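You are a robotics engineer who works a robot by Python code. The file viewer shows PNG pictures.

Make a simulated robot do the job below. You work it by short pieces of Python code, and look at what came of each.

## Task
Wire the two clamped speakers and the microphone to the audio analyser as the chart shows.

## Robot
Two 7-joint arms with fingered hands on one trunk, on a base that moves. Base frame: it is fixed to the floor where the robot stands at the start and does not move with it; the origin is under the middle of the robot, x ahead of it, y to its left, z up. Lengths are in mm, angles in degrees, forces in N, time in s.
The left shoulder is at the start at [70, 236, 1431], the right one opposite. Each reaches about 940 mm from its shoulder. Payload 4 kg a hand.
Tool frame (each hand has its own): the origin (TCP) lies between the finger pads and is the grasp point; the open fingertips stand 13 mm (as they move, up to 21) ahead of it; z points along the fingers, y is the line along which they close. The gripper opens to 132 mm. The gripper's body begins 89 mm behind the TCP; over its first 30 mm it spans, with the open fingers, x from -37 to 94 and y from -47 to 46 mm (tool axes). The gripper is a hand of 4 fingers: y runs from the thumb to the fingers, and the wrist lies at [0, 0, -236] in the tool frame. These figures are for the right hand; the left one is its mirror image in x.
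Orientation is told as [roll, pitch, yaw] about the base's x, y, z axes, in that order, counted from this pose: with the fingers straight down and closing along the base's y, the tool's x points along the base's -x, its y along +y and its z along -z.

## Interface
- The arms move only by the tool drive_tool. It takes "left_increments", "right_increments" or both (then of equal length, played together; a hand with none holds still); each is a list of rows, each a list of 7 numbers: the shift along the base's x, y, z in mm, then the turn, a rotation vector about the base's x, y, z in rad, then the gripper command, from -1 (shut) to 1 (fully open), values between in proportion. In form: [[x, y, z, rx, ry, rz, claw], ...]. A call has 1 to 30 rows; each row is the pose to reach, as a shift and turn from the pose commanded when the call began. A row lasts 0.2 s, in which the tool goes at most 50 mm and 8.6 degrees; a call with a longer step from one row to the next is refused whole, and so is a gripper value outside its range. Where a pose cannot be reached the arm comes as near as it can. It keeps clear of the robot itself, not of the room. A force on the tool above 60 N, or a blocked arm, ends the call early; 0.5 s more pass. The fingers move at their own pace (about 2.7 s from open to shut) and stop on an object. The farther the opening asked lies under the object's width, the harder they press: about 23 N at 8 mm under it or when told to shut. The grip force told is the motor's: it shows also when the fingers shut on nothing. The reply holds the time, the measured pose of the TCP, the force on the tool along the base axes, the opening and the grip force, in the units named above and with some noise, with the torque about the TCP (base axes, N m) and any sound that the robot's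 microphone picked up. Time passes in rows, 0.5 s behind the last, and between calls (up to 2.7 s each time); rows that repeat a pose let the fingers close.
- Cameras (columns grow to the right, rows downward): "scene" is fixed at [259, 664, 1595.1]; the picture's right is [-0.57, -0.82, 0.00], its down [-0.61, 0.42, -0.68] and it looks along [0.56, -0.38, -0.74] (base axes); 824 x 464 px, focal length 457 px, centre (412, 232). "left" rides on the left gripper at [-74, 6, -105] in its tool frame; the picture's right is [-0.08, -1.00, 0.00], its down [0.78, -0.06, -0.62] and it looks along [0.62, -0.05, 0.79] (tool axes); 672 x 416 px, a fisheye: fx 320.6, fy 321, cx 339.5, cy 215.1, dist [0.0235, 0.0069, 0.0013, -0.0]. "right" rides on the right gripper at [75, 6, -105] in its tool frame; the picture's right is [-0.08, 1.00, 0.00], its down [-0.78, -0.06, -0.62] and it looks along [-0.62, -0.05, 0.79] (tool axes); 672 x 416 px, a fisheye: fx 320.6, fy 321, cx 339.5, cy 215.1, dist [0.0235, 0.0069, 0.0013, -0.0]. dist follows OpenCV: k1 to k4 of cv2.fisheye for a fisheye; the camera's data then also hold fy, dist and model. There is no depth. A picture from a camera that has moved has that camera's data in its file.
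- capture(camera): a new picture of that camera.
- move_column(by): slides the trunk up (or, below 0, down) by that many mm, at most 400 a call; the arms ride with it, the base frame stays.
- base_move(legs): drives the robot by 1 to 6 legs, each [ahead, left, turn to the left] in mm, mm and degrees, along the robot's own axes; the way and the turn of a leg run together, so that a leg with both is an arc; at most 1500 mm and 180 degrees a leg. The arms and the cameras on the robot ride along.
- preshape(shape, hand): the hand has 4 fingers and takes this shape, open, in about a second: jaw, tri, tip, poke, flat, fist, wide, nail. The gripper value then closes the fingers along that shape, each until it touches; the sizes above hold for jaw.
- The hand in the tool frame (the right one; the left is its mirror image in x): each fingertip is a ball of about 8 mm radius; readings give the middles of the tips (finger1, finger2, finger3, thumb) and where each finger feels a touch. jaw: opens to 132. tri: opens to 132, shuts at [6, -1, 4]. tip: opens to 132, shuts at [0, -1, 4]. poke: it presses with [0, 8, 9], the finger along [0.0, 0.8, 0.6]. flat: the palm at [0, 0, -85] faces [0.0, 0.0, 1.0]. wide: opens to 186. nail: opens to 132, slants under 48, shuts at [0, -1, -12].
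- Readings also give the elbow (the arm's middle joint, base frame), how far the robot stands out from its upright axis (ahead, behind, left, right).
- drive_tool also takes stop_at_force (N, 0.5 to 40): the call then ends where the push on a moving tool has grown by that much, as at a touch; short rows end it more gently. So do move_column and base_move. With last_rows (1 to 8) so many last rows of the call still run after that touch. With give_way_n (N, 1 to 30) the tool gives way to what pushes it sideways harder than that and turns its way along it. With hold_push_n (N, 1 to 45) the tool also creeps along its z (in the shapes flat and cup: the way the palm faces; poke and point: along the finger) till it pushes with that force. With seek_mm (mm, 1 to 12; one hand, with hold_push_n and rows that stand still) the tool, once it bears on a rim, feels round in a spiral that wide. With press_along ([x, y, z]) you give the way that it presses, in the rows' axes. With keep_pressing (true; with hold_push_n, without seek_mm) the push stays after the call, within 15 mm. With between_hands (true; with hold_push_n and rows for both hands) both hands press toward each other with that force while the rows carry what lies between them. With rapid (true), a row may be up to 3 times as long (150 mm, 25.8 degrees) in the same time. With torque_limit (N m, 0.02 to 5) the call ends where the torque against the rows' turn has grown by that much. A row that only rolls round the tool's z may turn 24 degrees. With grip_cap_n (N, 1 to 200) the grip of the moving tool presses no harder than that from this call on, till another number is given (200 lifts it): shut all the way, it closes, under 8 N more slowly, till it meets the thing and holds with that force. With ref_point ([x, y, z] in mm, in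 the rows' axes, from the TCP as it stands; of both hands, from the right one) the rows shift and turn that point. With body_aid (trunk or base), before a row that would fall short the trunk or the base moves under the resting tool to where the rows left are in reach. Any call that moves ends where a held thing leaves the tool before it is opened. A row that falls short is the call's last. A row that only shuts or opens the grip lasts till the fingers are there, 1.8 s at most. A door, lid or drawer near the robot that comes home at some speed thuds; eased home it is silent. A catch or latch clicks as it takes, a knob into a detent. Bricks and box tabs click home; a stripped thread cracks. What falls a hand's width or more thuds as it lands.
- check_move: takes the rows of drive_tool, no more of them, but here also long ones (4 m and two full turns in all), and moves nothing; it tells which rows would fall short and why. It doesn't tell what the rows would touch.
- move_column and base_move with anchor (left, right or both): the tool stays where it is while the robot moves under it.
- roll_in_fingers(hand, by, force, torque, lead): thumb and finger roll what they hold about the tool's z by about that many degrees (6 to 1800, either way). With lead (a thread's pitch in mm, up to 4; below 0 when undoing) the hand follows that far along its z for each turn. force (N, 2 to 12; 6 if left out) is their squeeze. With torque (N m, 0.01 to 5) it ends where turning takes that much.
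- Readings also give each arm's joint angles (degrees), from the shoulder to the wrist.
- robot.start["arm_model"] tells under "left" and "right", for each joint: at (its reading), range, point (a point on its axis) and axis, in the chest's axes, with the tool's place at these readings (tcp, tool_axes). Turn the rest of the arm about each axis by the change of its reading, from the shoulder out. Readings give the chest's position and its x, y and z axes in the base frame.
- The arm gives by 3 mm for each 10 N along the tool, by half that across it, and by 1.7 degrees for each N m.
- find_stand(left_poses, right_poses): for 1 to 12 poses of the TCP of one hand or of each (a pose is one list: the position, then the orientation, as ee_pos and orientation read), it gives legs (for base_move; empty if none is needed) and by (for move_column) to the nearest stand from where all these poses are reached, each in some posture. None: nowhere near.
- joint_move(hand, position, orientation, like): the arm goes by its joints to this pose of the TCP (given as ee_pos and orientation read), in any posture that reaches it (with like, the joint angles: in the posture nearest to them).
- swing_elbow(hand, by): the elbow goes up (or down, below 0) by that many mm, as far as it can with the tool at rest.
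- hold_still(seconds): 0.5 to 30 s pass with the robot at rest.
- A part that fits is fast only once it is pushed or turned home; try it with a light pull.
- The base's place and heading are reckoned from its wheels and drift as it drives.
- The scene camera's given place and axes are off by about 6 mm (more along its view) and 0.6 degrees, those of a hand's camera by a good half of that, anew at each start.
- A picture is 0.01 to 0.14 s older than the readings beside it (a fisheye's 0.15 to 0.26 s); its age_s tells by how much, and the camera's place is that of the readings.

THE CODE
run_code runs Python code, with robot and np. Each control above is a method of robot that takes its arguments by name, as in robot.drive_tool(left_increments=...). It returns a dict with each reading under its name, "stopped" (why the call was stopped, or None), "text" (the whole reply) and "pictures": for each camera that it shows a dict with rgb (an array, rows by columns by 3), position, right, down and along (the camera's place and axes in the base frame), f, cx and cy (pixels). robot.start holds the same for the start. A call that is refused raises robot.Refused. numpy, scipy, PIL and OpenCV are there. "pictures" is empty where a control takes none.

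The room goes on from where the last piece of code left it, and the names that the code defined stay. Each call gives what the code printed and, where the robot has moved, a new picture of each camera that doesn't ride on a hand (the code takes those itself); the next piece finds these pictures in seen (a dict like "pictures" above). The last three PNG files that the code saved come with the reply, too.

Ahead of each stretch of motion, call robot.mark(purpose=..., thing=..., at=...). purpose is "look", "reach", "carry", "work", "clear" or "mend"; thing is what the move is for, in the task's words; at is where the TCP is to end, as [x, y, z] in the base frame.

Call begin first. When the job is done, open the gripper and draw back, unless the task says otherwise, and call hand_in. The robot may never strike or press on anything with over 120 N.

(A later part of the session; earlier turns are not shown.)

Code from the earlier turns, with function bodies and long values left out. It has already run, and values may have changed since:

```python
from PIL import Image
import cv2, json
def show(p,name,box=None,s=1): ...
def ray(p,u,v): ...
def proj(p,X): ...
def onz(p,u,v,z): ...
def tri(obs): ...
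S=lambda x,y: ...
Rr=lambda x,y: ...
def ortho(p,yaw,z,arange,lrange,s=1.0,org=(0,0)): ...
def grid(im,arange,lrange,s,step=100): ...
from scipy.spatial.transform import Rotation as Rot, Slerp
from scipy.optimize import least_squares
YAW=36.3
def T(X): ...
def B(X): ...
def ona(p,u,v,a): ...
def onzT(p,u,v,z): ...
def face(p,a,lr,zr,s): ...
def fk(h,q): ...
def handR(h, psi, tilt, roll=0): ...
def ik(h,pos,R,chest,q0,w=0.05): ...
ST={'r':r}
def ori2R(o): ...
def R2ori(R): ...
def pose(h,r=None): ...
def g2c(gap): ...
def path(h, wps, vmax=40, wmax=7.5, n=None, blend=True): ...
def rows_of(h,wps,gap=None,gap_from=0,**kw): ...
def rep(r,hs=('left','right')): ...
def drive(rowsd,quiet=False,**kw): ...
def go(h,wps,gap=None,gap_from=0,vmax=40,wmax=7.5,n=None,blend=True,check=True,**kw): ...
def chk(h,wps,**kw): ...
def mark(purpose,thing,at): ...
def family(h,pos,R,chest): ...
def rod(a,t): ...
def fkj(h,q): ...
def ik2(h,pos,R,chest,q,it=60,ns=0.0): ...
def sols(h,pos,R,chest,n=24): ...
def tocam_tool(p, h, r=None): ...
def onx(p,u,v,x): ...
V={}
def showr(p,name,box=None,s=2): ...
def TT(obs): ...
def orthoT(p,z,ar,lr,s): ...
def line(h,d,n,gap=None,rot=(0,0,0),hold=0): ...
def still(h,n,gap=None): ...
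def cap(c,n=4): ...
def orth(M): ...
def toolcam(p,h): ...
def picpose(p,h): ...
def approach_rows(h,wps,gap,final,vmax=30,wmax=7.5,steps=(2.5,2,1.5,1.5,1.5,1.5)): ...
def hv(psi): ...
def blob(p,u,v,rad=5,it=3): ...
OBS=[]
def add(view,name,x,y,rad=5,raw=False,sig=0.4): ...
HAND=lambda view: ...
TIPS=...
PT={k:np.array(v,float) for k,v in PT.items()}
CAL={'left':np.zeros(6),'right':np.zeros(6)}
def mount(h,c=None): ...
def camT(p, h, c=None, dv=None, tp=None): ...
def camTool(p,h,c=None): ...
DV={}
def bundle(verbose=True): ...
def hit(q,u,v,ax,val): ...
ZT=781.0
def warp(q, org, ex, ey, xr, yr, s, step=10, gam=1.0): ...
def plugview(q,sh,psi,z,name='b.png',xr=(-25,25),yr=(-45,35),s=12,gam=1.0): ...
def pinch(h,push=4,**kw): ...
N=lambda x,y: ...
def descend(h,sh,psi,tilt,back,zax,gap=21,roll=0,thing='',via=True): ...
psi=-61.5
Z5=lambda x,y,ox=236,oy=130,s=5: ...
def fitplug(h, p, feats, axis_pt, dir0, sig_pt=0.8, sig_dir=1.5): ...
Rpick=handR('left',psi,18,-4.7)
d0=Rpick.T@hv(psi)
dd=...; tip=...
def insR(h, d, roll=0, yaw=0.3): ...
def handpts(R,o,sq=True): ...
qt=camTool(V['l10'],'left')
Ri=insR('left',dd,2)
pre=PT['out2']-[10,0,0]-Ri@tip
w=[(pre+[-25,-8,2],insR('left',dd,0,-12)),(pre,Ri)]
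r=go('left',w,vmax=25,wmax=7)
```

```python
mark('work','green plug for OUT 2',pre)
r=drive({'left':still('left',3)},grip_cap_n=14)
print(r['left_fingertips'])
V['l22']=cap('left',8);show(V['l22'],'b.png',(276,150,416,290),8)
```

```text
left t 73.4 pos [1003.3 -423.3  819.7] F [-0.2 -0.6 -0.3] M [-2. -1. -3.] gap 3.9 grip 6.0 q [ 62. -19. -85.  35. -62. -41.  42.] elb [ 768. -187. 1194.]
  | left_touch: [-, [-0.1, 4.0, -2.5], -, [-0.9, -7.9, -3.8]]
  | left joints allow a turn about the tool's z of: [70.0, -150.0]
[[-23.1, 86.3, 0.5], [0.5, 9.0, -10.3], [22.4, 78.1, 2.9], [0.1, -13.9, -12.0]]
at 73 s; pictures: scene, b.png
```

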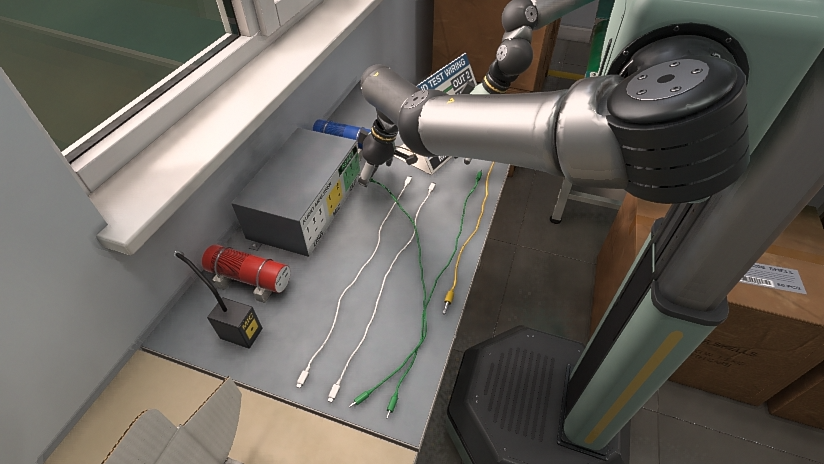

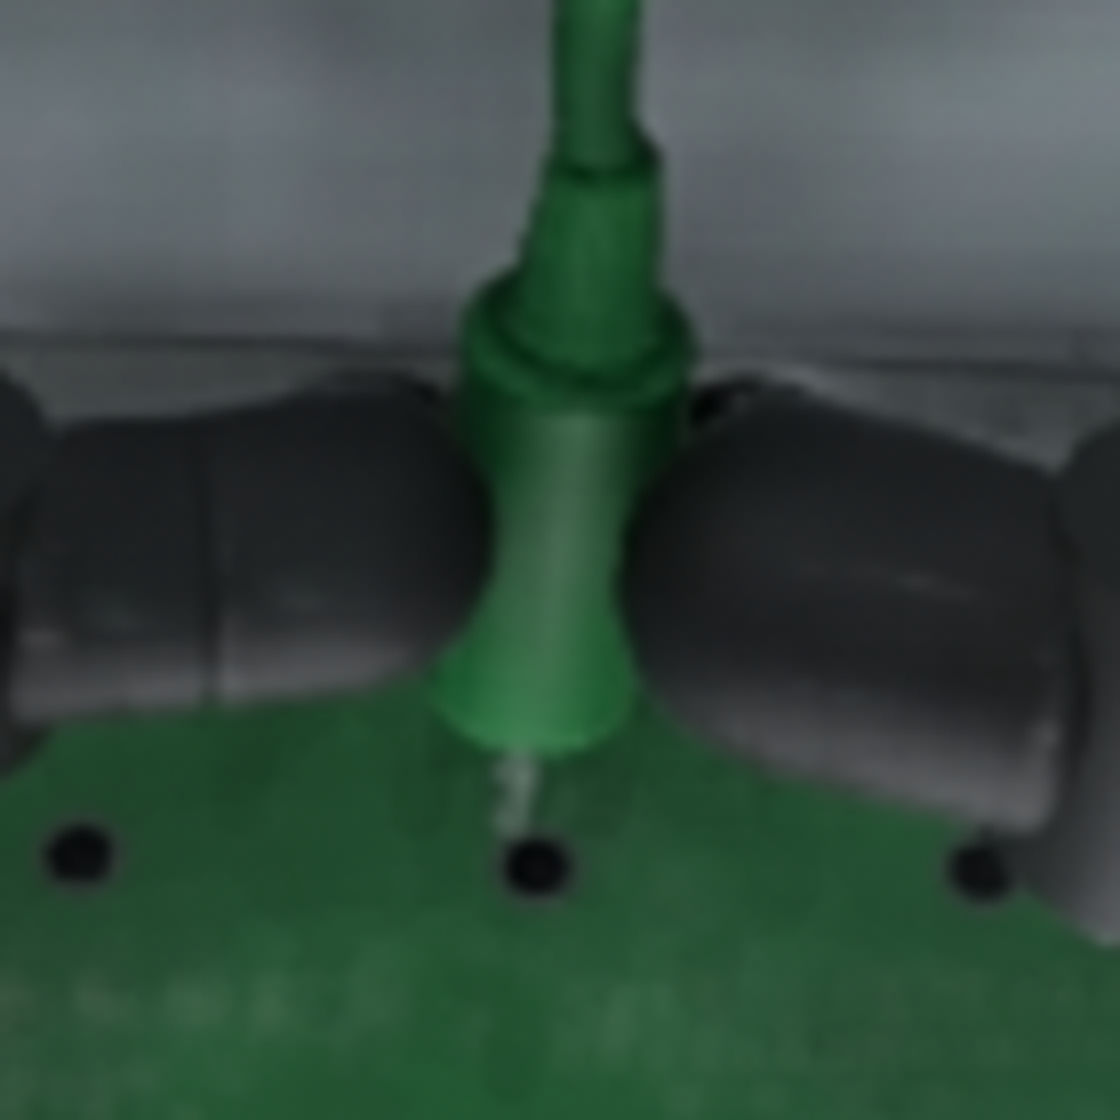

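```python
Z8=lambda x,y,ox=276,oy=150,s=8:(ox+(x+0.5)/s-0.5,oy+(y+0.5)/s-0.5)
def circ(c,d,r,n=24):
    u=np.cross(d,[0,1,0.01]);u/=np.linalg.norm(u);v=np.cross(d,u);t=np.linspace(0,2*np.pi,n+1)[:,None]
    return c+r*(np.cos(t)*u+np.sin(t)*v)
PLUG={'aux':[(1.75,1.75),(14,1.75),(14,5.5),(40,5.5),(40,3.9),(50,2.8)]}
def overlay(q,polys,name,box=(276,150,416,290),s=8,gam=0.7):
    im=Image.fromarray(q['rgb']).crop(box);im=np.array(im.resize((im.width*s,im.height*s),Image.BICUBIC));im=(255*(im/255.)**gam).astype(np.uint8)
    for P_,col in polys:
        uv=(proj(q,P_)-box[:2]+0.5)*s-0.5
        cv2.polylines(im,[np.round(uv).astype(np.int32)],False,col,1,cv2.LINE_AA)
    Image.fromarray(im).save(name)
def plugpolys(tip,d,kind='aux'):
    return [(circ(tip-s*d,d,r),(255,255,0)) for s,r in PLUG[kind]]+[(np.array([tip,tip-50*d]),(255,0,0))]
tip,dd=fitplug('left',V['l22'],[(1.75,Z8(513,818),0.6),(40,Z8(578,335),0.8),(14,Z8(532,672),1.0),(50,Z8(598,152),1.0)],np.array([0,-2,-3.3]),d0,0.8,8)
overlay(camTool(V['l22'],'left'),plugpolys(tip,dd),'b.png')
add('l22','out3',*Z8(80,853),5,True);add('l22','out2',*Z8(537,868),5,True)
for n,x,y,rd in [('mic1',1078,517,7),('usb3',1179,512,7),('usb2',1229,510,7),('usb1',1273,507,6),('blueusb',170,488,8)]:
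    print(n,add('l21',n,x,y,rd),add('l22',n,x-6,y,rd))
add('l21','out3',578,519,5);add('l21','out2',692,521,5)
N5=lambda x,y:Z5(x,y)
add('l16','blueaux',*N5(545,775),5,True);add('l16','blueusb',*N5(449,801),6,True)
add('l17','blueaux',*N(828,966),5,True);add('l17','blueusb',*N(745,992),6,True)
bundle()
print(DV['l21'],DV['l22'],picpose(V['l21'],'left')[0],picpose(V['l22'],'left')[0])
```

```text
tip [31.8 -1.6  0.7] yaw/pitch dev [  0.3 -10.9] res [ 0.1 -0.3 -0.  -1.4 -0.1  1.   0.1  1.2 -0.  -0.3  0.1  0.1 -1.4] tip ahead of pinch 32.1
mic1 (np.float64(538.4324476310981), np.float64(258.3465485730353)) (np.float64(536.5590534432331), np.float64(256.57755915979794))
usb3 (np.float64(588.8173331130206), np.float64(256.1094679444812)) (np.float64(587.05223585279), np.float64(254.5862683023348))
usb2 (np.float64(614.3508002854521), np.float64(254.6990518911204)) (np.float64(612.527445817298), np.float64(253.3157788130444))
usb1 (np.float64(636.1242187500001), np.float64(253.27786458333333)) (np.float64(634.326352865834), np.float64(252.10438680755684))
blueusb (np.float64(84.85255437531613), np.float64(243.83347785244592)) (np.float64(80.44863145383997), np.float64(241.30181424126962))
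cost 54.91634676439904 {'left': array([-4.4,  1.7, -6.5,  8.1, -4.7,  2.8]), 'right': array([-0.4, -0.3,  1.6, -6.1,  2.1,  1. ])}
anaBL [1045.1 -169.9  784.4] [0.7, 0.4, 0.5]
anaBR [1045.5 -466.4  781.7] [0.5, 0.6, 0.3]
anaTLb [1216.7 -173.   898.7] [1.1, 0.8, 0.5]
blueaux [1039.8 -552.2  824.7] [0.1, 0.1, 0.2]
blueusb [1039.8 -577.6  824.6] [0.1, 0.4, 0.2, 0.6, 0.1]
bolt [1183.8 -159.5  781.9] [0.1, 0.6, 0.4]
clampTL [1095.9  -27.6  810.5] [0.5, 0.4, 0.3, 0.3]
foot [1001.7 -580.2  782. ] [0.4, 0.5, 0.3]
mic [1045.    51.3  819.6] [0.4, 0.7, 0.2, 0.2]
mic1 [1046.3 -294.3  825.1] [0.1, 0.0]
mic2 [1045.7 -339.4  825. ] [0.1, 0.3, 0.2]
out1 [1044.9 -388.4  825.1] [0.0, 0.1, 0.0]
out2 [1044.5 -418.8  825.2] [0.1, 0.1, 0.1, 0.1, 0.1]
out3 [1044.  -449.   825.2] [0.2, 0.0, 0.1, 0.1, 0.1]
redaux [1045.1  -56.3  823.9] [0.2, 0.1, 0.1, 0.1, 0.1, 0.3, 0.1, 0.0]
redusb [1045.   -82.2  823.9] [0.5, 0.3, 0.5, 0.4, 0.5, 0.5, 0.1, 0.1]
usb1 [1048.  -181.2  825. ] [0.1, 0.1]
usb2 [1047.5 -212.9  825.1] [0.1, 0.1]
usb3 [1047.1 -244.4  825.1] [0.0, 0.0]
[-1.1 -1.6 -0.5 -0.3  0.2 -5. ] [ 0.2  0.   0.1  1.2 -0.1  1.7] [1001.9 -422.4  819.1] [1002.  -422.4  819.2]
at 73 s; pictures: b.png
```

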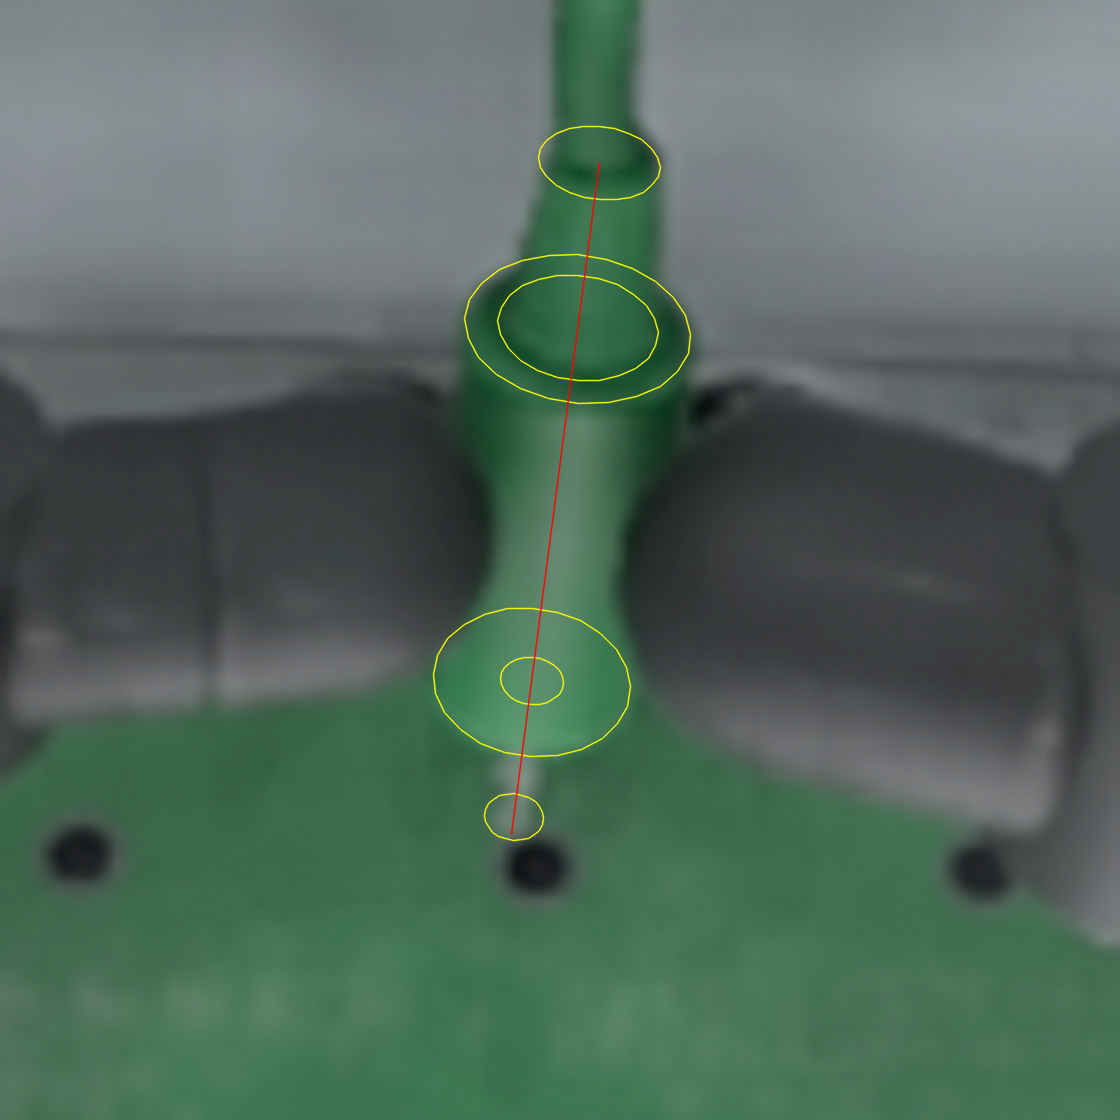

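```python
UNS={'l3','l6','l7','l10','l11','l13','l16','l21'}
add('l22','out1',*Z8(981,872),0,True,sig=0.7)
add('l22','anaBL',*Rr(1253-4,418-3),0,True,sig=1.0);add('l21','anaBL',1253,418,0,sig=1.0);add('l21','foot',158,303,0,sig=1.0)
def bundle(verbose=True):
    views=sorted({o[0] for o in OBS});names=sorted({o[1] for o in OBS});TP={v:picpose(V[v],HAND(v)) for v in views}
    byv={v:[o for o in OBS if o[0]==v] for v in views}
    x0=np.r_[CAL['left'],CAL['right'],np.concatenate([PT[n] for n in names]),np.concatenate([DV.get(v,np.zeros(6)) for v in views])]
    ni={n:i for i,n in enumerate(names)};P0=np.array([PT[n] for n in names])
    SV=np.array([[1.8]*3+[6]*3 if v in UNS else [0.7]*3+[2.5]*3 for v in views])
    def un(x): return {'left':x[:6],'right':x[6:12]},x[12:12+3*len(names)].reshape(-1,3),x[12+3*len(names):].reshape(-1,6)
    def f(x):
        c,X,D=un(x);res=[]
        for i,v in enumerate(views):
            h=HAND(v);q=camT(V[v],h,c[h],D[i],TP[v]);o=byv[v]
            res.append(((proj(q,X[[ni[a[1]] for a in o]])-np.array([a[2:4] for a in o]))/np.array([[a[4]] for a in o])).ravel())
        for h in c:
            q=camTool(V['l1'],h,c[h])
            for uv,X_ in TIPS[h]: res.append((proj(q,X_)-Rr(*uv))/1.5)
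            res+= [c[h][:3]/2.0,c[h][3:]/4]
        res+=[(D/SV).ravel(),((X-P0)/40).ravel()]
        G=lambda n:X[ni[n]]
        A=np.array([G(n) for n in ('usb1','usb2','usb3','mic1','mic2','out1','out2','out3')]);res.append((A[:,2]-A[:,2].mean())/0.2)
        A=np.vstack([A,G('anaBL'),G('anaBR')]);pf=np.polyfit(A[:,1],A[:,0],1)
        res.append((A[:,0]-np.polyval(pf,A[:,1]))/0.3)
        for a,b in (('redaux','redusb'),('blueaux','blueusb')): res.append((G(a)-G(b))[[0,2]]/0.2)
        res.append([(G('redaux')-G('blueaux'))[2]/0.7,(G('anaBL')[2]-781)/1.0,(G('anaBR')[2]-781)/1.0,((G('redaux')-G('redusb'))[1]-(G('blueaux')-G('blueusb'))[1])/0.2])
        sp=np.array([(G(a)-G(b))[1] for a,b in (('usb1','usb2'),('usb2','usb3'),('out1','out2'),('out2','out3'))]);res.append((sp-sp.mean())/0.2)
        res.append([(G(n)[0]-np.polyval(pf,G(n)[1]))/3 for n in ('redaux','blueaux','mic')])
        return np.concatenate(res)
    s=least_squares(f,x0,loss='soft_l1',f_scale=2);c,X,D=un(s.x)
    for h in c: CAL[h]=c[h].copy()
    for n in names: PT[n]=X[ni[n]].copy()
    for i,v in enumerate(views): DV[v]=D[i].copy()
    if verbose:
        print('cost',s.cost,CAL)
        for n in names: print(n,PT[n],[round(float(np.linalg.norm(proj(camT(V[o[0]],HAND(o[0]),dv=DV[o[0]]),PT[n])-o[2:4])),1) for o in OBS if o[1]==n])
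bundle()
print({v:np.round(d,1) for v,d in DV.items()})
tip,dd=fitplug('left',V['l22'],[(1.75,Z8(513,818),0.6),(40,Z8(578,335),0.8),(14,Z8(532,672),1.0),(50,Z8(598,152),1.0)],np.array([0,-2,-3.3]),d0,0.8,8)
def truepose(v):
    o,R=picpose(V[v],HAND(v));d=DV[v];return o+d[:3],Rot.from_rotvec(d[3:]/1000).as_matrix()@R
o,R=truepose('l22');print('socket-tip',PT['out2']-(o+R@tip),'axis',R@dd*100)
```

```text
cost 27.608494480008684 {'left': array([-3.8,  1.2, -5.3,  2.8, -3.1,  0.8]), 'right': array([-0.7, -0.5,  1.8, -3.3,  2.5, -0.2])}
anaBL [1045.2 -172.6  781.2] [0.8, 0.9, 0.6, 0.6, 0.3]
anaBR [1045.1 -466.9  781.6] [0.6, 0.8, 0.5]
anaTLb [1216.6 -173.9  896.5] [0.8, 0.7, 0.3]
blueaux [1043.6 -556.1  823. ] [0.1, 0.2, 0.0]
blueusb [1043.6 -582.   822.9] [0.0, 0.1, 0.1, 0.3, 0.0]
bolt [1182.9 -160.4  780.3] [0.1, 0.6, 0.3]
clampTL [1095.1  -28.6  808.9] [0.4, 0.3, 0.2, 0.2]
foot [1002.3 -579.4  783.3] [0.7, 0.2, 0.7, 0.5]
mic [1044.8   50.1  817.6] [0.2, 0.4, 0.1, 0.1]
mic1 [1045.2 -296.9  824.4] [0.0, 0.0]
mic2 [1045.1 -340.9  824.4] [0.1, 0.1, 0.1]
out1 [1045.  -389.3  824.4] [0.0, 0.1, 0.0, 0.1]
out2 [1045.  -419.5  824.3] [0.0, 0.0, 0.1, 0.0, 0.1]
out3 [1044.9 -449.6  824.4] [0.1, 0.1, 0.0, 0.1, 0.0]
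redaux [1044.7  -57.4  822.5] [0.3, 0.1, 0.3, 0.1, 0.0, 0.1, 0.0, 0.1]
redusb [1044.7  -83.3  822.5] [0.4, 0.2, 0.1, 0.3, 0.4, 0.3, 0.0, 0.1]
usb1 [1045.3 -188.3  824.4] [0.0, 0.1]
usb2 [1045.3 -218.4  824.4] [0.1, 0.0]
usb3 [1045.2 -248.6  824.4] [0.0, 0.0]
{'l1': array([ 0.4,  0.5,  0.2,  1.1, -1.5,  1.5]), 'l10': array([-1. , -1.5,  0.9, -1.2, -1.5,  0. ]), 'l11': array([-0.2, -0.4,  0.3, -0.6, -1. , -1.7]), 'l12': array([-0.1, -0.3,  0.6, -0.7, -1.9, -1.3]), 'l13': array([ 2. , -0.5, -0.3, -1.9,  2.5,  0.7]), 'l2': array([-0.3,  0.4, -0.6,  1.1,  1.9,  0.6]), 'l3': array([-0. , -0.6, -0.2,  1.3,  0. , -4.3]), 'l4': array([ 0.5, -0.1, -0.2,  0. , -0.1,  0.6]), 'l6': array([ 0. ,  1.1, -0.6,  0.2,  0.5,  0.1]), 'l7': array([-1.7, -0.7, -0.2,  0.5,  0.1,  0.2]), 'r1': array([-0.1,  0.3,  0. , -0.1,  0.3,  1. ]), 'r2': array([-0.1,  0.2, -0.2,  0.9,  0.8,  0.1]), 'l16': array([ 4.1,  1.3,  2. , -3.2, -1.6,  6.7]), 'l17': array([ 0. ,  0.1, -0.3,  0.4,  0.4,  0.2]), 'l21': array([-1.9, -2.2, -0.6, -2.4, -0.8, -9.9]), 'l22': array([-0.3, -0.7, -0.1, -0.1, -0.1, -0.8])}
tip [31.5 -1.4 -0. ] yaw/pitch dev [  0.4 -12.1] res [ 0.1 -0.3 -0.  -1.5 -0.   0.9  0.1  1.4 -0.  -0.5  0.1  0.1 -1.5] tip ahead of pinch 31.6
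socket-tip [13.4  2.6 -4.5] axis [97.8 -1.7 20.6]
at 73 s; pictures: none, as the robot has not moved
```

```python
def seg(a,b,r,n=6): return [(np.array(a,float)+(np.array(b,float)-np.array(a,float))*t,r) for t in np.linspace(0,1,n)]
def handspheres(h,sq=1.0,gap=11,shape='nail'):
    sx=-1 if h=='left' else 1   # camera side
    out={}
    PIP=np.array([62,-56.])*(1-sq)+np.array([55,-51.])*sq;DIP=np.array([83,-32.])*(1-sq)+np.array([67.5,-21.7])*sq;TP=np.array([101,-11.])*(1-sq)+np.array([78,4.])*sq
    for nm,x in (('spC',23*sx),('spN',-23*sx)):
        out[nm+'prox']=seg((x,31,-90),(x,*PIP),9.7)+[(np.array([x,*PIP]),12)]
        out[nm+'dist']=seg((x,*PIP),(x,*DIP),9)+[(np.array([x,*DIP]),11)]+seg((x,*DIP),(x,*TP),8.5)
    g=gap/2
    if shape=='nail':
        out['finger']=seg((0,g+4,-11),(0,g+26,-19),8.3)+seg((0,g+26,-19),(0,g+42,-47),10.5)+seg((0,g+42,-47),(0,31,-90),10.5)
        out['thumb']=seg((0,-g-9,-13),(0,-g-29,-20),9.6)+seg((0,-g-29,-20),(0,-g-42,-47),11.5)+seg((0,-g-42,-47),(0,-33,-90),12)
    else:
        out['finger']=seg((0,g+4,5),(0,g+22,-13),8.3)+seg((0,g+22,-13),(0,g+33,-42),10.5)+seg((0,g+33,-42),(0,31,-90),10.5)
        out['thumb']=seg((0,-g-6,3),(0,-g-15,-16),9.6)+seg((0,-g-15,-16),(0,-g-32,-43),11.5)+seg((0,-g-32,-43),(0,-33,-90),12)
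    out['palm']=[(np.array([x,y,z],float),12) for x in (-25,-12,0,12,25) for y in (-35,-17,0,17,34) for z in (-101,-115)]+[(np.array([0,0,z],float),36) for z in (-140,-160,-180)]+[(np.array([0,0,z],float),42) for z in (-215,-236)]
    out['cam']=[(np.array([sx*x,y,z],float),8) for x in (66,76,86) for y in (-4,6,16) for z in (-97,-108,-118)]+seg((sx*35,6,-112),(sx*70,6,-112),7)
    return out
def dbox(X,lo,hi):
    d=np.maximum(np.array(lo)-X,X-np.array(hi));return np.linalg.norm(np.maximum(d,0),axis=1)+np.minimum(d.max(1),0)
def dcyl(X,c,r,a0,a1):
    d=np.stack([np.hypot(X[:,1]-c[0],X[:,2]-c[1])-r,np.maximum(a0-X[:,0],X[:,0]-a1)],1);return np.linalg.norm(np.maximum(d,0),axis=1)+np.minimum(d.max(1),0)
CH=dict(BL=np.array([864,-540,782.]),TL=np.array([967,-569,977.]),u=np.array([-0.312,-0.95,0]))
def dchart(X):
    v=CH['TL']-CH['BL'];v=v-(v@CH['u'])*CH['u'];L=np.linalg.norm(v);v=v/L;n=np.cross(CH['u'],v);n*=np.sign(n[0])
    Y=(X-CH['BL'])@np.stack([CH['u'],v,n],1);d1=dbox(Y,(0,0,0),(310,L,4))
    w=np.array([0.95,-0.312,0]);Y=(X-CH['BL'])@np.stack([CH['u'],w,[0,0,1]],1)
    return np.minimum(d1,dbox(Y,(0,0,-2),(310,143,3)))
PLUGGED={}
def world(X):
    d={'table':X[:,2]-ZT,'ana':dbox(X,(1045,-467.5,770),(1217,-172.5,897)),'red':dcyl(X,(-70.4,824),29,1044.7,1225),'blue':dcyl(X,(-569,824),29,1043.6,1225),
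       'micbox':dbox(X,(1044.8,25,770),(1110,75,856)),'chart':dchart(X),'sill':dbox(X,(1185,-1500,1025),(1300,90,1065))}
    for n,(r_,L) in PLUGGED.items(): d['plug '+n]=np.minimum(dcyl(X,PT[n][1:],r_,1045-L,1045),dcyl(X,PT[n][1:],3.5,1045-L-25,1045))
    return d
def clear(h,o,R,thr=6,pr=True,**kw):
    res=[]
    for nm,sp in handspheres(h,**kw).items():
        X=o+np.array([s[0] for s in sp])@R.T;rr=np.array([s[1] for s in sp])
        for k,d in world(X).items():
            m=(d-rr).min()
            if m<thr: res.append((round(float(m),1),nm,k))
    res.sort()
    if pr: print('   clear:',res[:7])
    return res
o,R=truepose('l22')
for tl,ro in ((18,2),(12,2),(12,6),(10,8),(6,12),(6,18)):
    Rx=handR('left',1.0,tl,ro);ox=PT['out2']+[17.6*0,0,0]-[17.6,0,0]-Rx@np.array([0,-1.8,-3.3])
    print(tl,ro);clear('left',ox,Rx)
    for cz in (1340,1270,1220):
        q_,e,_=ik2('left',ox,Rx,np.array([417.3,-275.4,cz]),ST['r']['left_joint angles'],60,ns=3);print('      ',cz,np.round(q_),round(e,1))
```

```text
18 2
   clear: [(2.1, 'spNprox', 'ana'), (5.1, 'spNdist', 'ana')]
       1340 [ 54. -20. -60.  30. -44. -59.   8.] 0.0
       1270 [ 65. -20. -68.  33. -67. -51.  35.] 0.0
       1220 [ 72. -20. -74.  37. -77. -43.  47.] 0.0
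12 2
   clear: [(-2.2, 'spNprox', 'ana'), (2.1, 'spNdist', 'ana')]
       1340 [ 50. -23. -42.  27. -27. -69. -19.] 0.8
       1270 [ 60. -22. -45.  28. -58. -68.  12.] 0.0
       1220 [ 69. -23. -52.  24. -74. -58.  29.] 10.4
12 6
   clear: [(-0.5, 'spNprox', 'ana'), (5.2, 'spNdist', 'ana')]
       1340 [ 50. -23. -41.  24. -13. -72. -31.] 52.7
       1270 [ 55. -23. -39.  31. -45. -79.  -3.] 11.9
       1220 [ 61. -23. -35.  29. -62. -81.  12.] 29.2
10 8
   clear: [(-2.1, 'spNprox', 'ana')]
       1340 [ 52. -23. -38.  17.  -6. -72. -39.] 106.7
       1270 [ 54. -23. -36.  30. -32. -84. -16.] 38.0
       1220 [ 58. -23. -30.  31. -50. -89.  -2.] 46.7
6 12
   clear: [(-4.0, 'spNprox', 'ana')]
       1340 [ 62. -23. -33.   2.  -0. -67. -45.] 139.6
       1270 [ 56. -23. -34.  23. -11. -87. -37.] 108.4
       1220 [ 57. -23. -30.  30. -25. -95. -25.] 86.3
6 18
   clear: [(1.0, 'spCdist', 'table'), (1.1, 'spNprox', 'ana'), (4.6, 'palm', 'ana'), (5.6, 'spNdist', 'table')]
       1340 [ 58. -23. -39.   2.  -0. -76. -42.] 119.9
       1270 [ 60. -23. -37.  13.  -2. -86. -43.] 173.8
       1220 [ 59. -23. -35.  24.  -9. -96. -38.] 132.5
at 73 s; pictures: none, as the robot has not moved
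```

```python
def rel_rows(h,dp,dR,n,hold=0,gap=None):
    rv=Rot.from_matrix(dR).as_rotvec() if dR is not None else np.zeros(3)
    return line(h,dp,n,gap,rv,hold)
o,R=truepose('l22')
Rx=Rot.from_rotvec([0,np.radians(5.5),np.radians(1.0)]).as_matrix()@R
ox=PT['out2']-[3.5,0,0.3]-Rx@tip
print(Rx@dd,ox-o)
rows=rel_rows('left',ox-o,Rx@R.T,4,hold=2)
print(robot.check_move(left_increments=rows)['text'])
r=drive({'left':rows})
print(r['left_fingertips'])
V['l23']=cap('left',8);overlay(camTool(V['l23'],'left'),plugpolys(tip,dd),'b.png')
```

```text
[1.  0.  0.1] [ 9.1  2.1 -1.9]
left hand would fall short: row 3, 4, 5, 6 (row 3: the arm would meet the robot's body; short by 4.0 mm and 2.0 degrees; the last pose is in reach with the trunk moved by -100.0 mm; with body_aid the robot looks for a place from which the rows are in reach)
left fingertips at the last pose, as now bent (base frame): [[1099.0, 177.0, 809.0], [1069.0, 250.0, 826.0], [1131.0, 211.0, 817.0], [1055.0, 268.0, 829.0]]
left t 74.8 pos [1006.  -423.7  819.3] F [-0.1  0.3  0. ] M [ 1.  2. -2.] gap 3.9 grip 5.7 q [ 63. -21. -84.  30. -62. -39.  39.] elb [ 765. -196. 1196.]
  | left_touch: [-, [0.5, 3.8, -2.9], -, [-0.6, -7.9, -3.6]]
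  | left hand out of reach, approached as far as the arm can: row 3 (row 3: the arm would meet the robot's body; short by 4.0 mm and 2.0 degrees)
  | left joints allow a turn about the tool's z of: [10.0, -140.0]
[[-22.6, 78.2, 3.2], [0.5, 9.0, -10.3], [22.4, 78.1, 2.9], [0.1, -13.9, -12.0]]
at 75 s; pictures: scene, b.png
```

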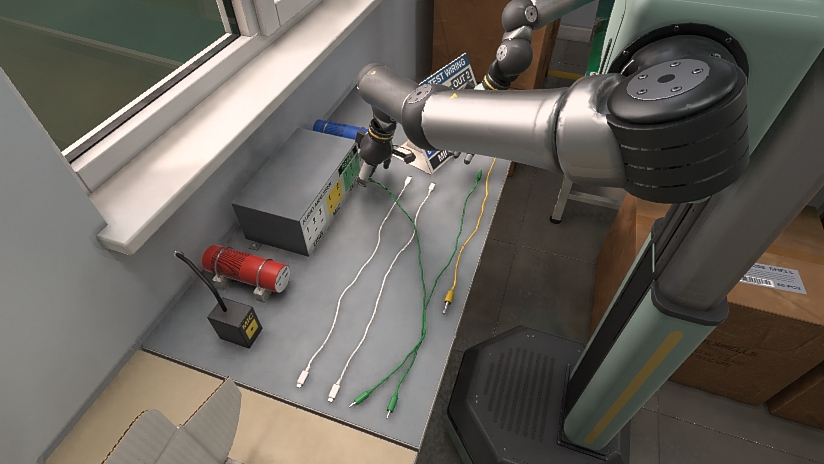

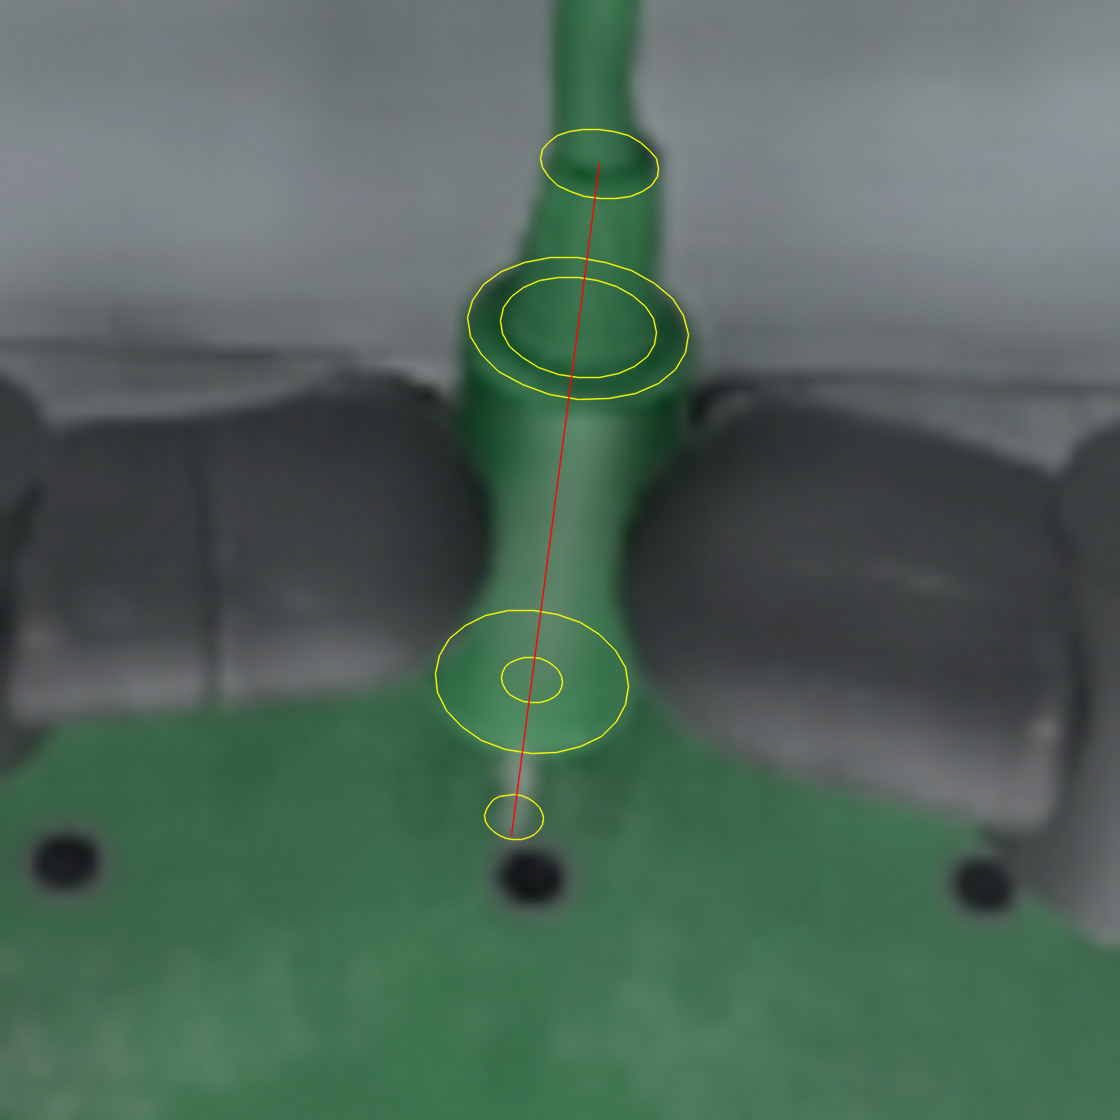

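```python
def ikS(h,pos,R,stand,q0,ns=3):
    a,l,hd,cz=stand;Rz=Rot.from_euler('z',hd,degrees=True).as_matrix()
    q_,e,pts=ik2(h,Rz.T@(np.array(pos,float)-[a,l,0]),Rz.T@R,np.array([0,0,cz]),q0,60,ns=ns)
    return np.round(q_),round(e,1),np.round(Rz@pts[3]+[a,l,0])
qn=ST['r']['left_joint angles']
for st in [(417,-275,-0.4,1340),(460,-300,-8,1320),(470,-300,-10,1340),(480,-320,-10,1340)]:
    print(st)
    for nm,pos,R_ in [('out2',(1028,-421,821),handR('left',0,10,5)),('out3',(1028,-450,821),handR('left',0,8,20)),('blueaux',(1028,-556,821),handR('left',0,8,-40)),('redusb',(1028,-83,821),handR('left',0,10,0)),('W2L',(920,100,781),handR('left',90,10,0))]:
        print('  ',nm,*ikS('left',pos,R_,st,qn))
```

```text
(417, -275, -0.4, 1340)
   out2 [ 50. -23. -38.  23. -13. -72. -34.] 53.1 [ 739. -197. 1161.]
   out3 [ 58. -23. -43.   2.  -0. -77. -40.] 153.6 [ 735. -200. 1159.]
   blueaux [  62.  -23. -147.   11.   -2.   33.   95.] 73.3 [ 746. -195. 1170.]
   redusb [ 65.  30. -87.  70. -65. -22.  35.] 0.0 [ 774.  101. 1212.]
   W2L [ 52.  47. -75.  76. -74. -30. 115.] 0.0 [ 696.  189. 1188.]
(460, -300, -8, 1320)
   out2 [ 66.  -7. -84.  45. -78. -34.  56.] 0.0 [ 856. -196. 1186.]
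   out3 [ 50. -22. -41.  29. -31. -91. -12.] 0.0 [ 788. -263. 1138.]
   blueaux [ 53.   4. -75.  58. -40. -13.  39.] 0.0 [ 838. -122. 1119.]
   redusb [ 63.  50. -85.  92. -67. -25.  45.] 0.0 [ 810.  134. 1210.]
   W2L [ 42.  66. -70.  95. -72. -28. 121.] 0.0 [ 718.  209. 1205.]
(470, -300, -10, 1340)
   out2 [ 64.  -4. -85.  49. -76. -35.  58.] 0.0 [ 871. -191. 1193.]
   out3 [ 49. -20. -42.  30. -38. -89.  -4.] 0.0 [ 802. -263. 1149.]
   blueaux [ 51.   7. -75.  60. -37. -14.  39.] 0.0 [ 848. -118. 1128.]
   redusb [ 58.  53. -83.  94. -64. -27.  44.] 0.0 [ 817.  137. 1219.]
   W2L [ 34.  68. -66.  95. -68. -29. 120.] 0.0 [ 726.  208. 1220.]
(480, -320, -10, 1340)
   out2 [ 66.   0. -91.  58. -77. -31.  65.] 0.0 [ 892. -186. 1201.]
   out3 [ 50. -18. -42.  29. -59. -87.  17.] 0.0 [ 822. -274. 1153.]
   blueaux [ 49.  11. -75.  66. -37. -15.  40.] 0.0 [ 855. -112. 1121.]
   redusb [ 56.  56. -82.  96. -63. -27.  42.] 0.0 [ 813.  133. 1222.]
   W2L [ 32.  71. -64.  96. -65. -28. 117.] 0.0 [ 724.  198. 1229.]
at 75 s; pictures: none, as the robot has not moved
```

```python
def standnow():
    r=ST['r'];x,y,hd=r['robot x, y, heading'];a,l,_=T([x,y,0]);return a,l,hd-YAW,r['chest position'][2]
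def to_stand(a,l,hd,**kw):
    a0,l0,h0,_=standnow();c,s=np.cos(np.radians(h0)),np.sin(np.radians(h0))
    dx,dy=c*(a-a0)+s*(l-l0),-s*(a-a0)+c*(l-l0);th=np.radians(hd-h0)
    M=np.eye(2) if abs(th)<1e-4 else np.array([[np.sin(th),-(1-np.cos(th))],[1-np.cos(th),np.sin(th)]])/th
    d=np.linalg.solve(M,[dx,dy])
    r=robot.base_move(legs=[[float(d[0]),float(d[1]),float(hd-h0)]],**kw);ST['r']=r;rep(r);print('stand',np.round(standnow(),1));return r
mark('carry','green plug for OUT 2',pose('left')[0])
r=to_stand(470,-300,-10,anchor='left')
V['l24']=cap('left',8);overlay(camTool(V['l24'],'left'),plugpolys(tip,dd),'b.png');show(V['l24'],'a.png',None,2)
```

```text
left t 76.9 pos [1004.9 -420.8  819.6] F [-0.6  0.1 -0.1] M [ 1. -1.  1.] gap 3.9 grip 6.8 q [ 58.   3. -81.  68. -78. -48.  67.] elb [ 872. -144. 1158.]
right t 76.9 pos [ 805.3 -645.6  910.2] F [-0.4 -0.5  0.1] M [ 1.  3. -1.] gap 131.7 grip 0.0 q [ 14.  74. -42. 137. -58. -45.  27.] elb [ 494. -879. 1233.]
  | left_touch: [-, [0.2, 4.1, -2.8], -, [-1.3, -8.1, -3.9]]
stand [ 470.2 -305.2   -9.8 1337.9]
at 77 s; pictures: scene, b.png, a.png
```

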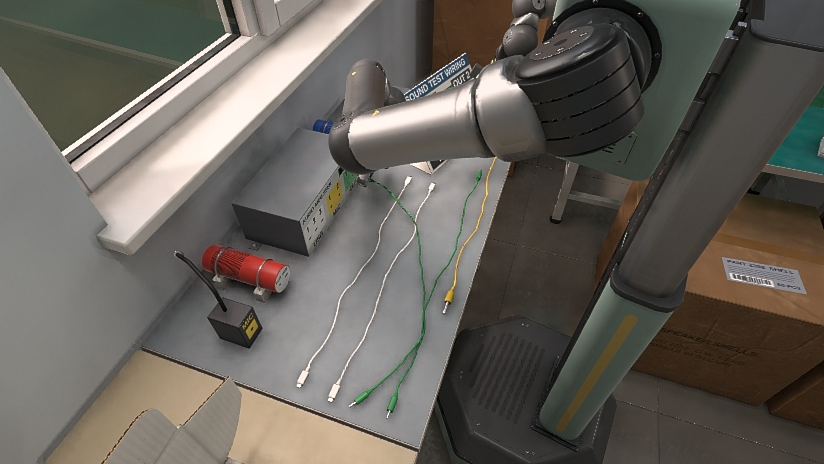

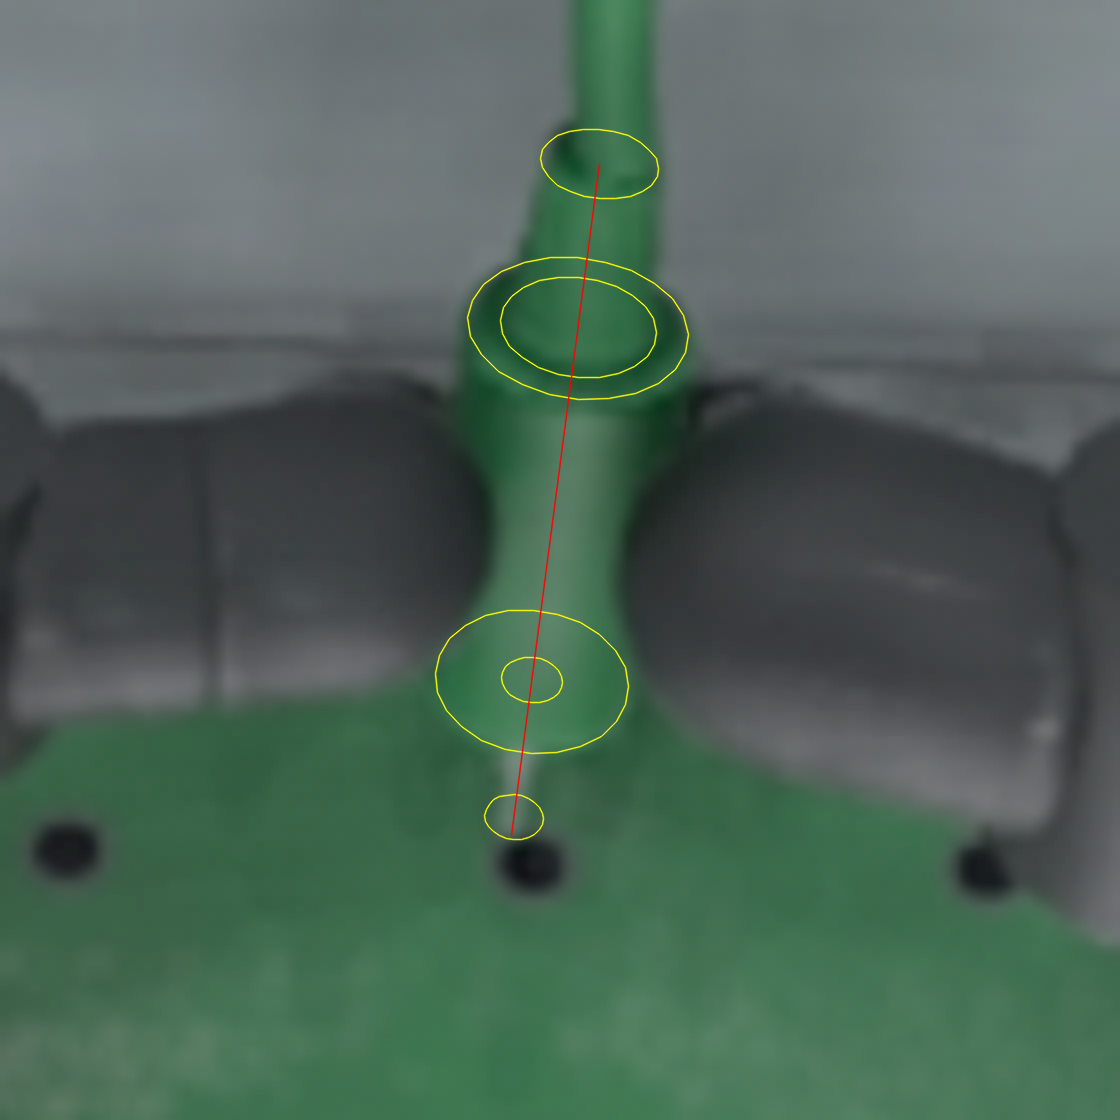

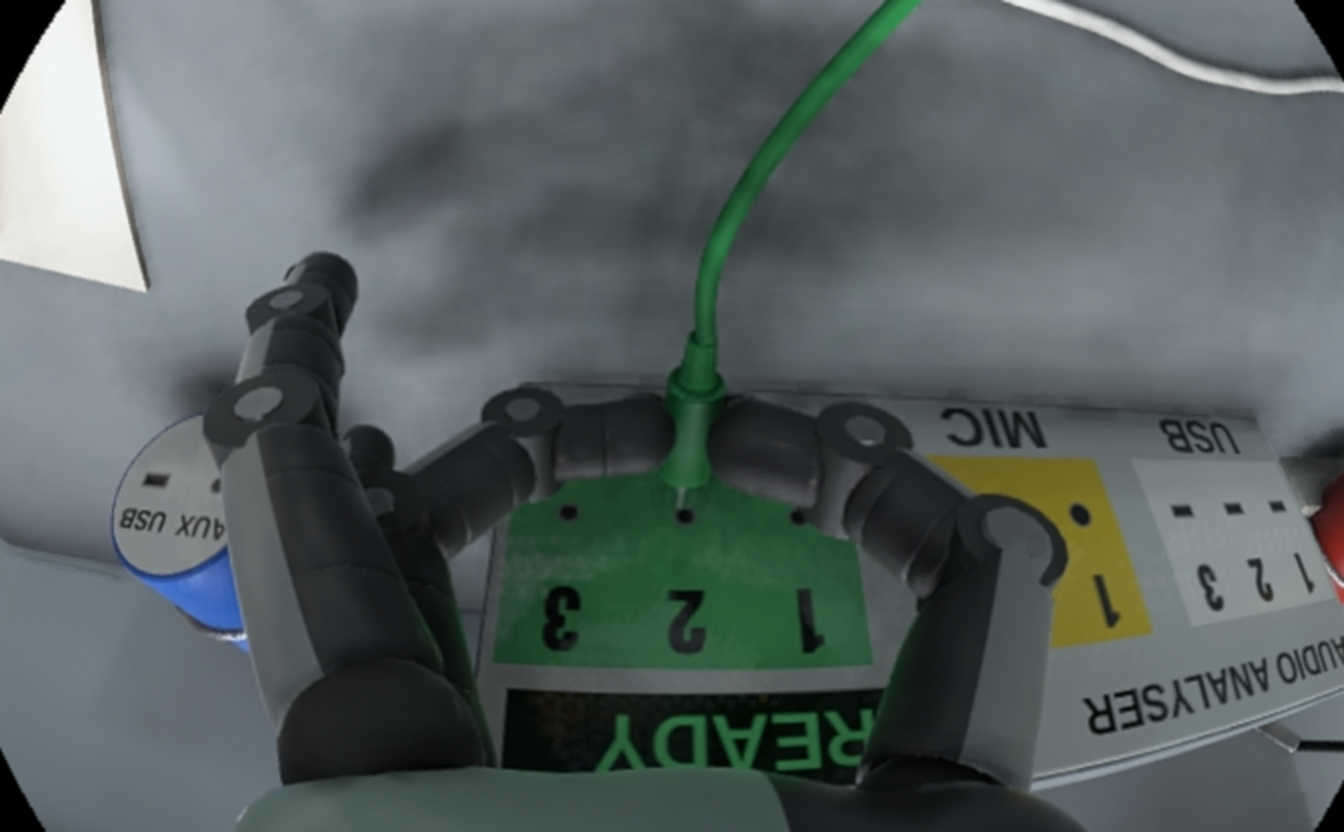

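```python
SOCK={'usb1':4.6,'usb2':4.6,'usb3':4.6,'mic1':3.4,'mic2':3.4,'out1':2,'out2':2,'out3':2,'redaux':2,'redusb':4.6,'blueaux':2,'blueusb':4.6,'mic':3.4}
OFF={'left':np.zeros(6),'right':np.zeros(6)}
def locate(v,names,sig=(2.5,6),name='c.png',guess=None,search=7,draw=True):
    h=HAND(v);p=V[v];tp=picpose(p,h);dv=OFF[h].copy();obs=[]
    g=p['rgb'].astype(np.float32).max(2)
    for n in names:
        q=camT(p,h,dv=dv,tp=tp);uv=proj(q,PT[n]);rad=SOCK[n]*320/np.linalg.norm(PT[n]-q['position'])
        if guess and n in guess: uv=np.array(guess[n],float)
        else:
            dog=cv2.GaussianBlur(g,(0,0),max(1,rad*0.5))/cv2.GaussianBlur(g,(0,0),rad*1.6+1)
            x0,y0=np.round(uv).astype(int);s=search if not obs else 4;w=dog[y0-s:y0+s+1,x0-s:x0+s+1];j=np.unravel_index(w.argmin(),w.shape);uv=np.array([x0-s+j[1],y0-s+j[0]],float)
        uv=np.array(blob(p,*uv,int(np.ceil(rad+2))));obs.append((n,uv))
        def f(x):
            q=camT(p,h,dv=x,tp=tp)
            return np.r_[np.concatenate([(proj(q,PT[a])-b)/0.3 for a,b in obs]),(x[:3]-OFF[h][:3])/sig[0],(x[3:]-OFF[h][3:])/sig[1]]
        s=least_squares(f,dv,loss='soft_l1');dv=s.x
    q=camT(p,h,dv=dv,tp=tp);print('dv',dv,{a:round(float(np.linalg.norm(proj(q,PT[a])-b)),1) for a,b in obs})
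    DV[v]=dv;LOC[v]=obs;return truepose(v)
LOC={}
o,R=locate('l24',['out3','out2','mic1','usb3','usb2','usb1','blueusb'],guess={'out3':Rr(568,512)},sig=(4,8))
OFF['left']=DV['l24'].copy();OFF['right'][:3]=DV['l24'][:3]
print('socket-tip',PT['out2']-(o+R@tip),'axis',R@dd*100)
def aim(R,d,pitch,yaw=0):
    # smallest turn that gives the plug this pitch and yaw
    t=np.array([np.cos(np.radians(pitch))*np.cos(np.radians(yaw)),np.cos(np.radians(pitch))*np.sin(np.radians(yaw)),np.sin(np.radians(pitch))])
    return Rot.align_vectors([t],[R@d])[0].as_matrix()@R
def gate(h,rows):
    c=robot.check_move(**{h+'_increments':rows})
    assert c['text'].startswith('every row'),c['text']
Rx=aim(R,dd,4);ox=PT['out2']-[2.5,0,0]-Rx@tip
rows=rel_rows('left',ox-o,Rx@R.T,4,hold=2);gate('left',rows)
mark('work','green plug into OUT 2',ox+[16,0,0])
r=drive({'left':rows})
V['l25']=cap('left',8);overlay(camTool(V['l25'],'left'),plugpolys(tip,dd),'b.png')
o,R=locate('l25',['out3','mic1','usb3','usb2','usb1','blueusb'])
print('socket-tip',PT['out2']-(o+R@tip),'axis',R@dd*100)
```

```text
dv [  1.4  -3.5  -0.1  -2.2   0.  -11. ] {'out3': 0.1, 'out2': 0.1, 'mic1': 0.0, 'usb3': 0.0, 'usb2': 0.0, 'usb1': 0.1, 'blueusb': 0.0}
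socket-tip [10.3  2.1 -3.6] axis [98.5 -1.8 17.3]
left t 78.7 pos [1012.5 -421.4  819.2] F [-0.1 -0.3  0. ] M [-1. -1.  0.] gap 3.9 grip 5.9 q [ 60.   1. -78.  60. -79. -42.  62.] elb [ 876. -156. 1165.]
  | left_touch: [-, [0.4, 4.2, -3.3], -, [-0.5, -7.2, -4.2]]
  | left joints allow a turn about the tool's z of: [270.0, -240.0]
dv [-1.2 -0.8 -1.1  0.7  0.1 -2.8] {'out3': 0.1, 'mic1': 0.0, 'usb3': 0.0, 'usb2': 0.1, 'usb1': 0.0, 'blueusb': 0.1}
socket-tip [ 3.7 -1.   0.3] axis [99.7  0.5  7.1]
at 79 s; pictures: scene, b.png
```

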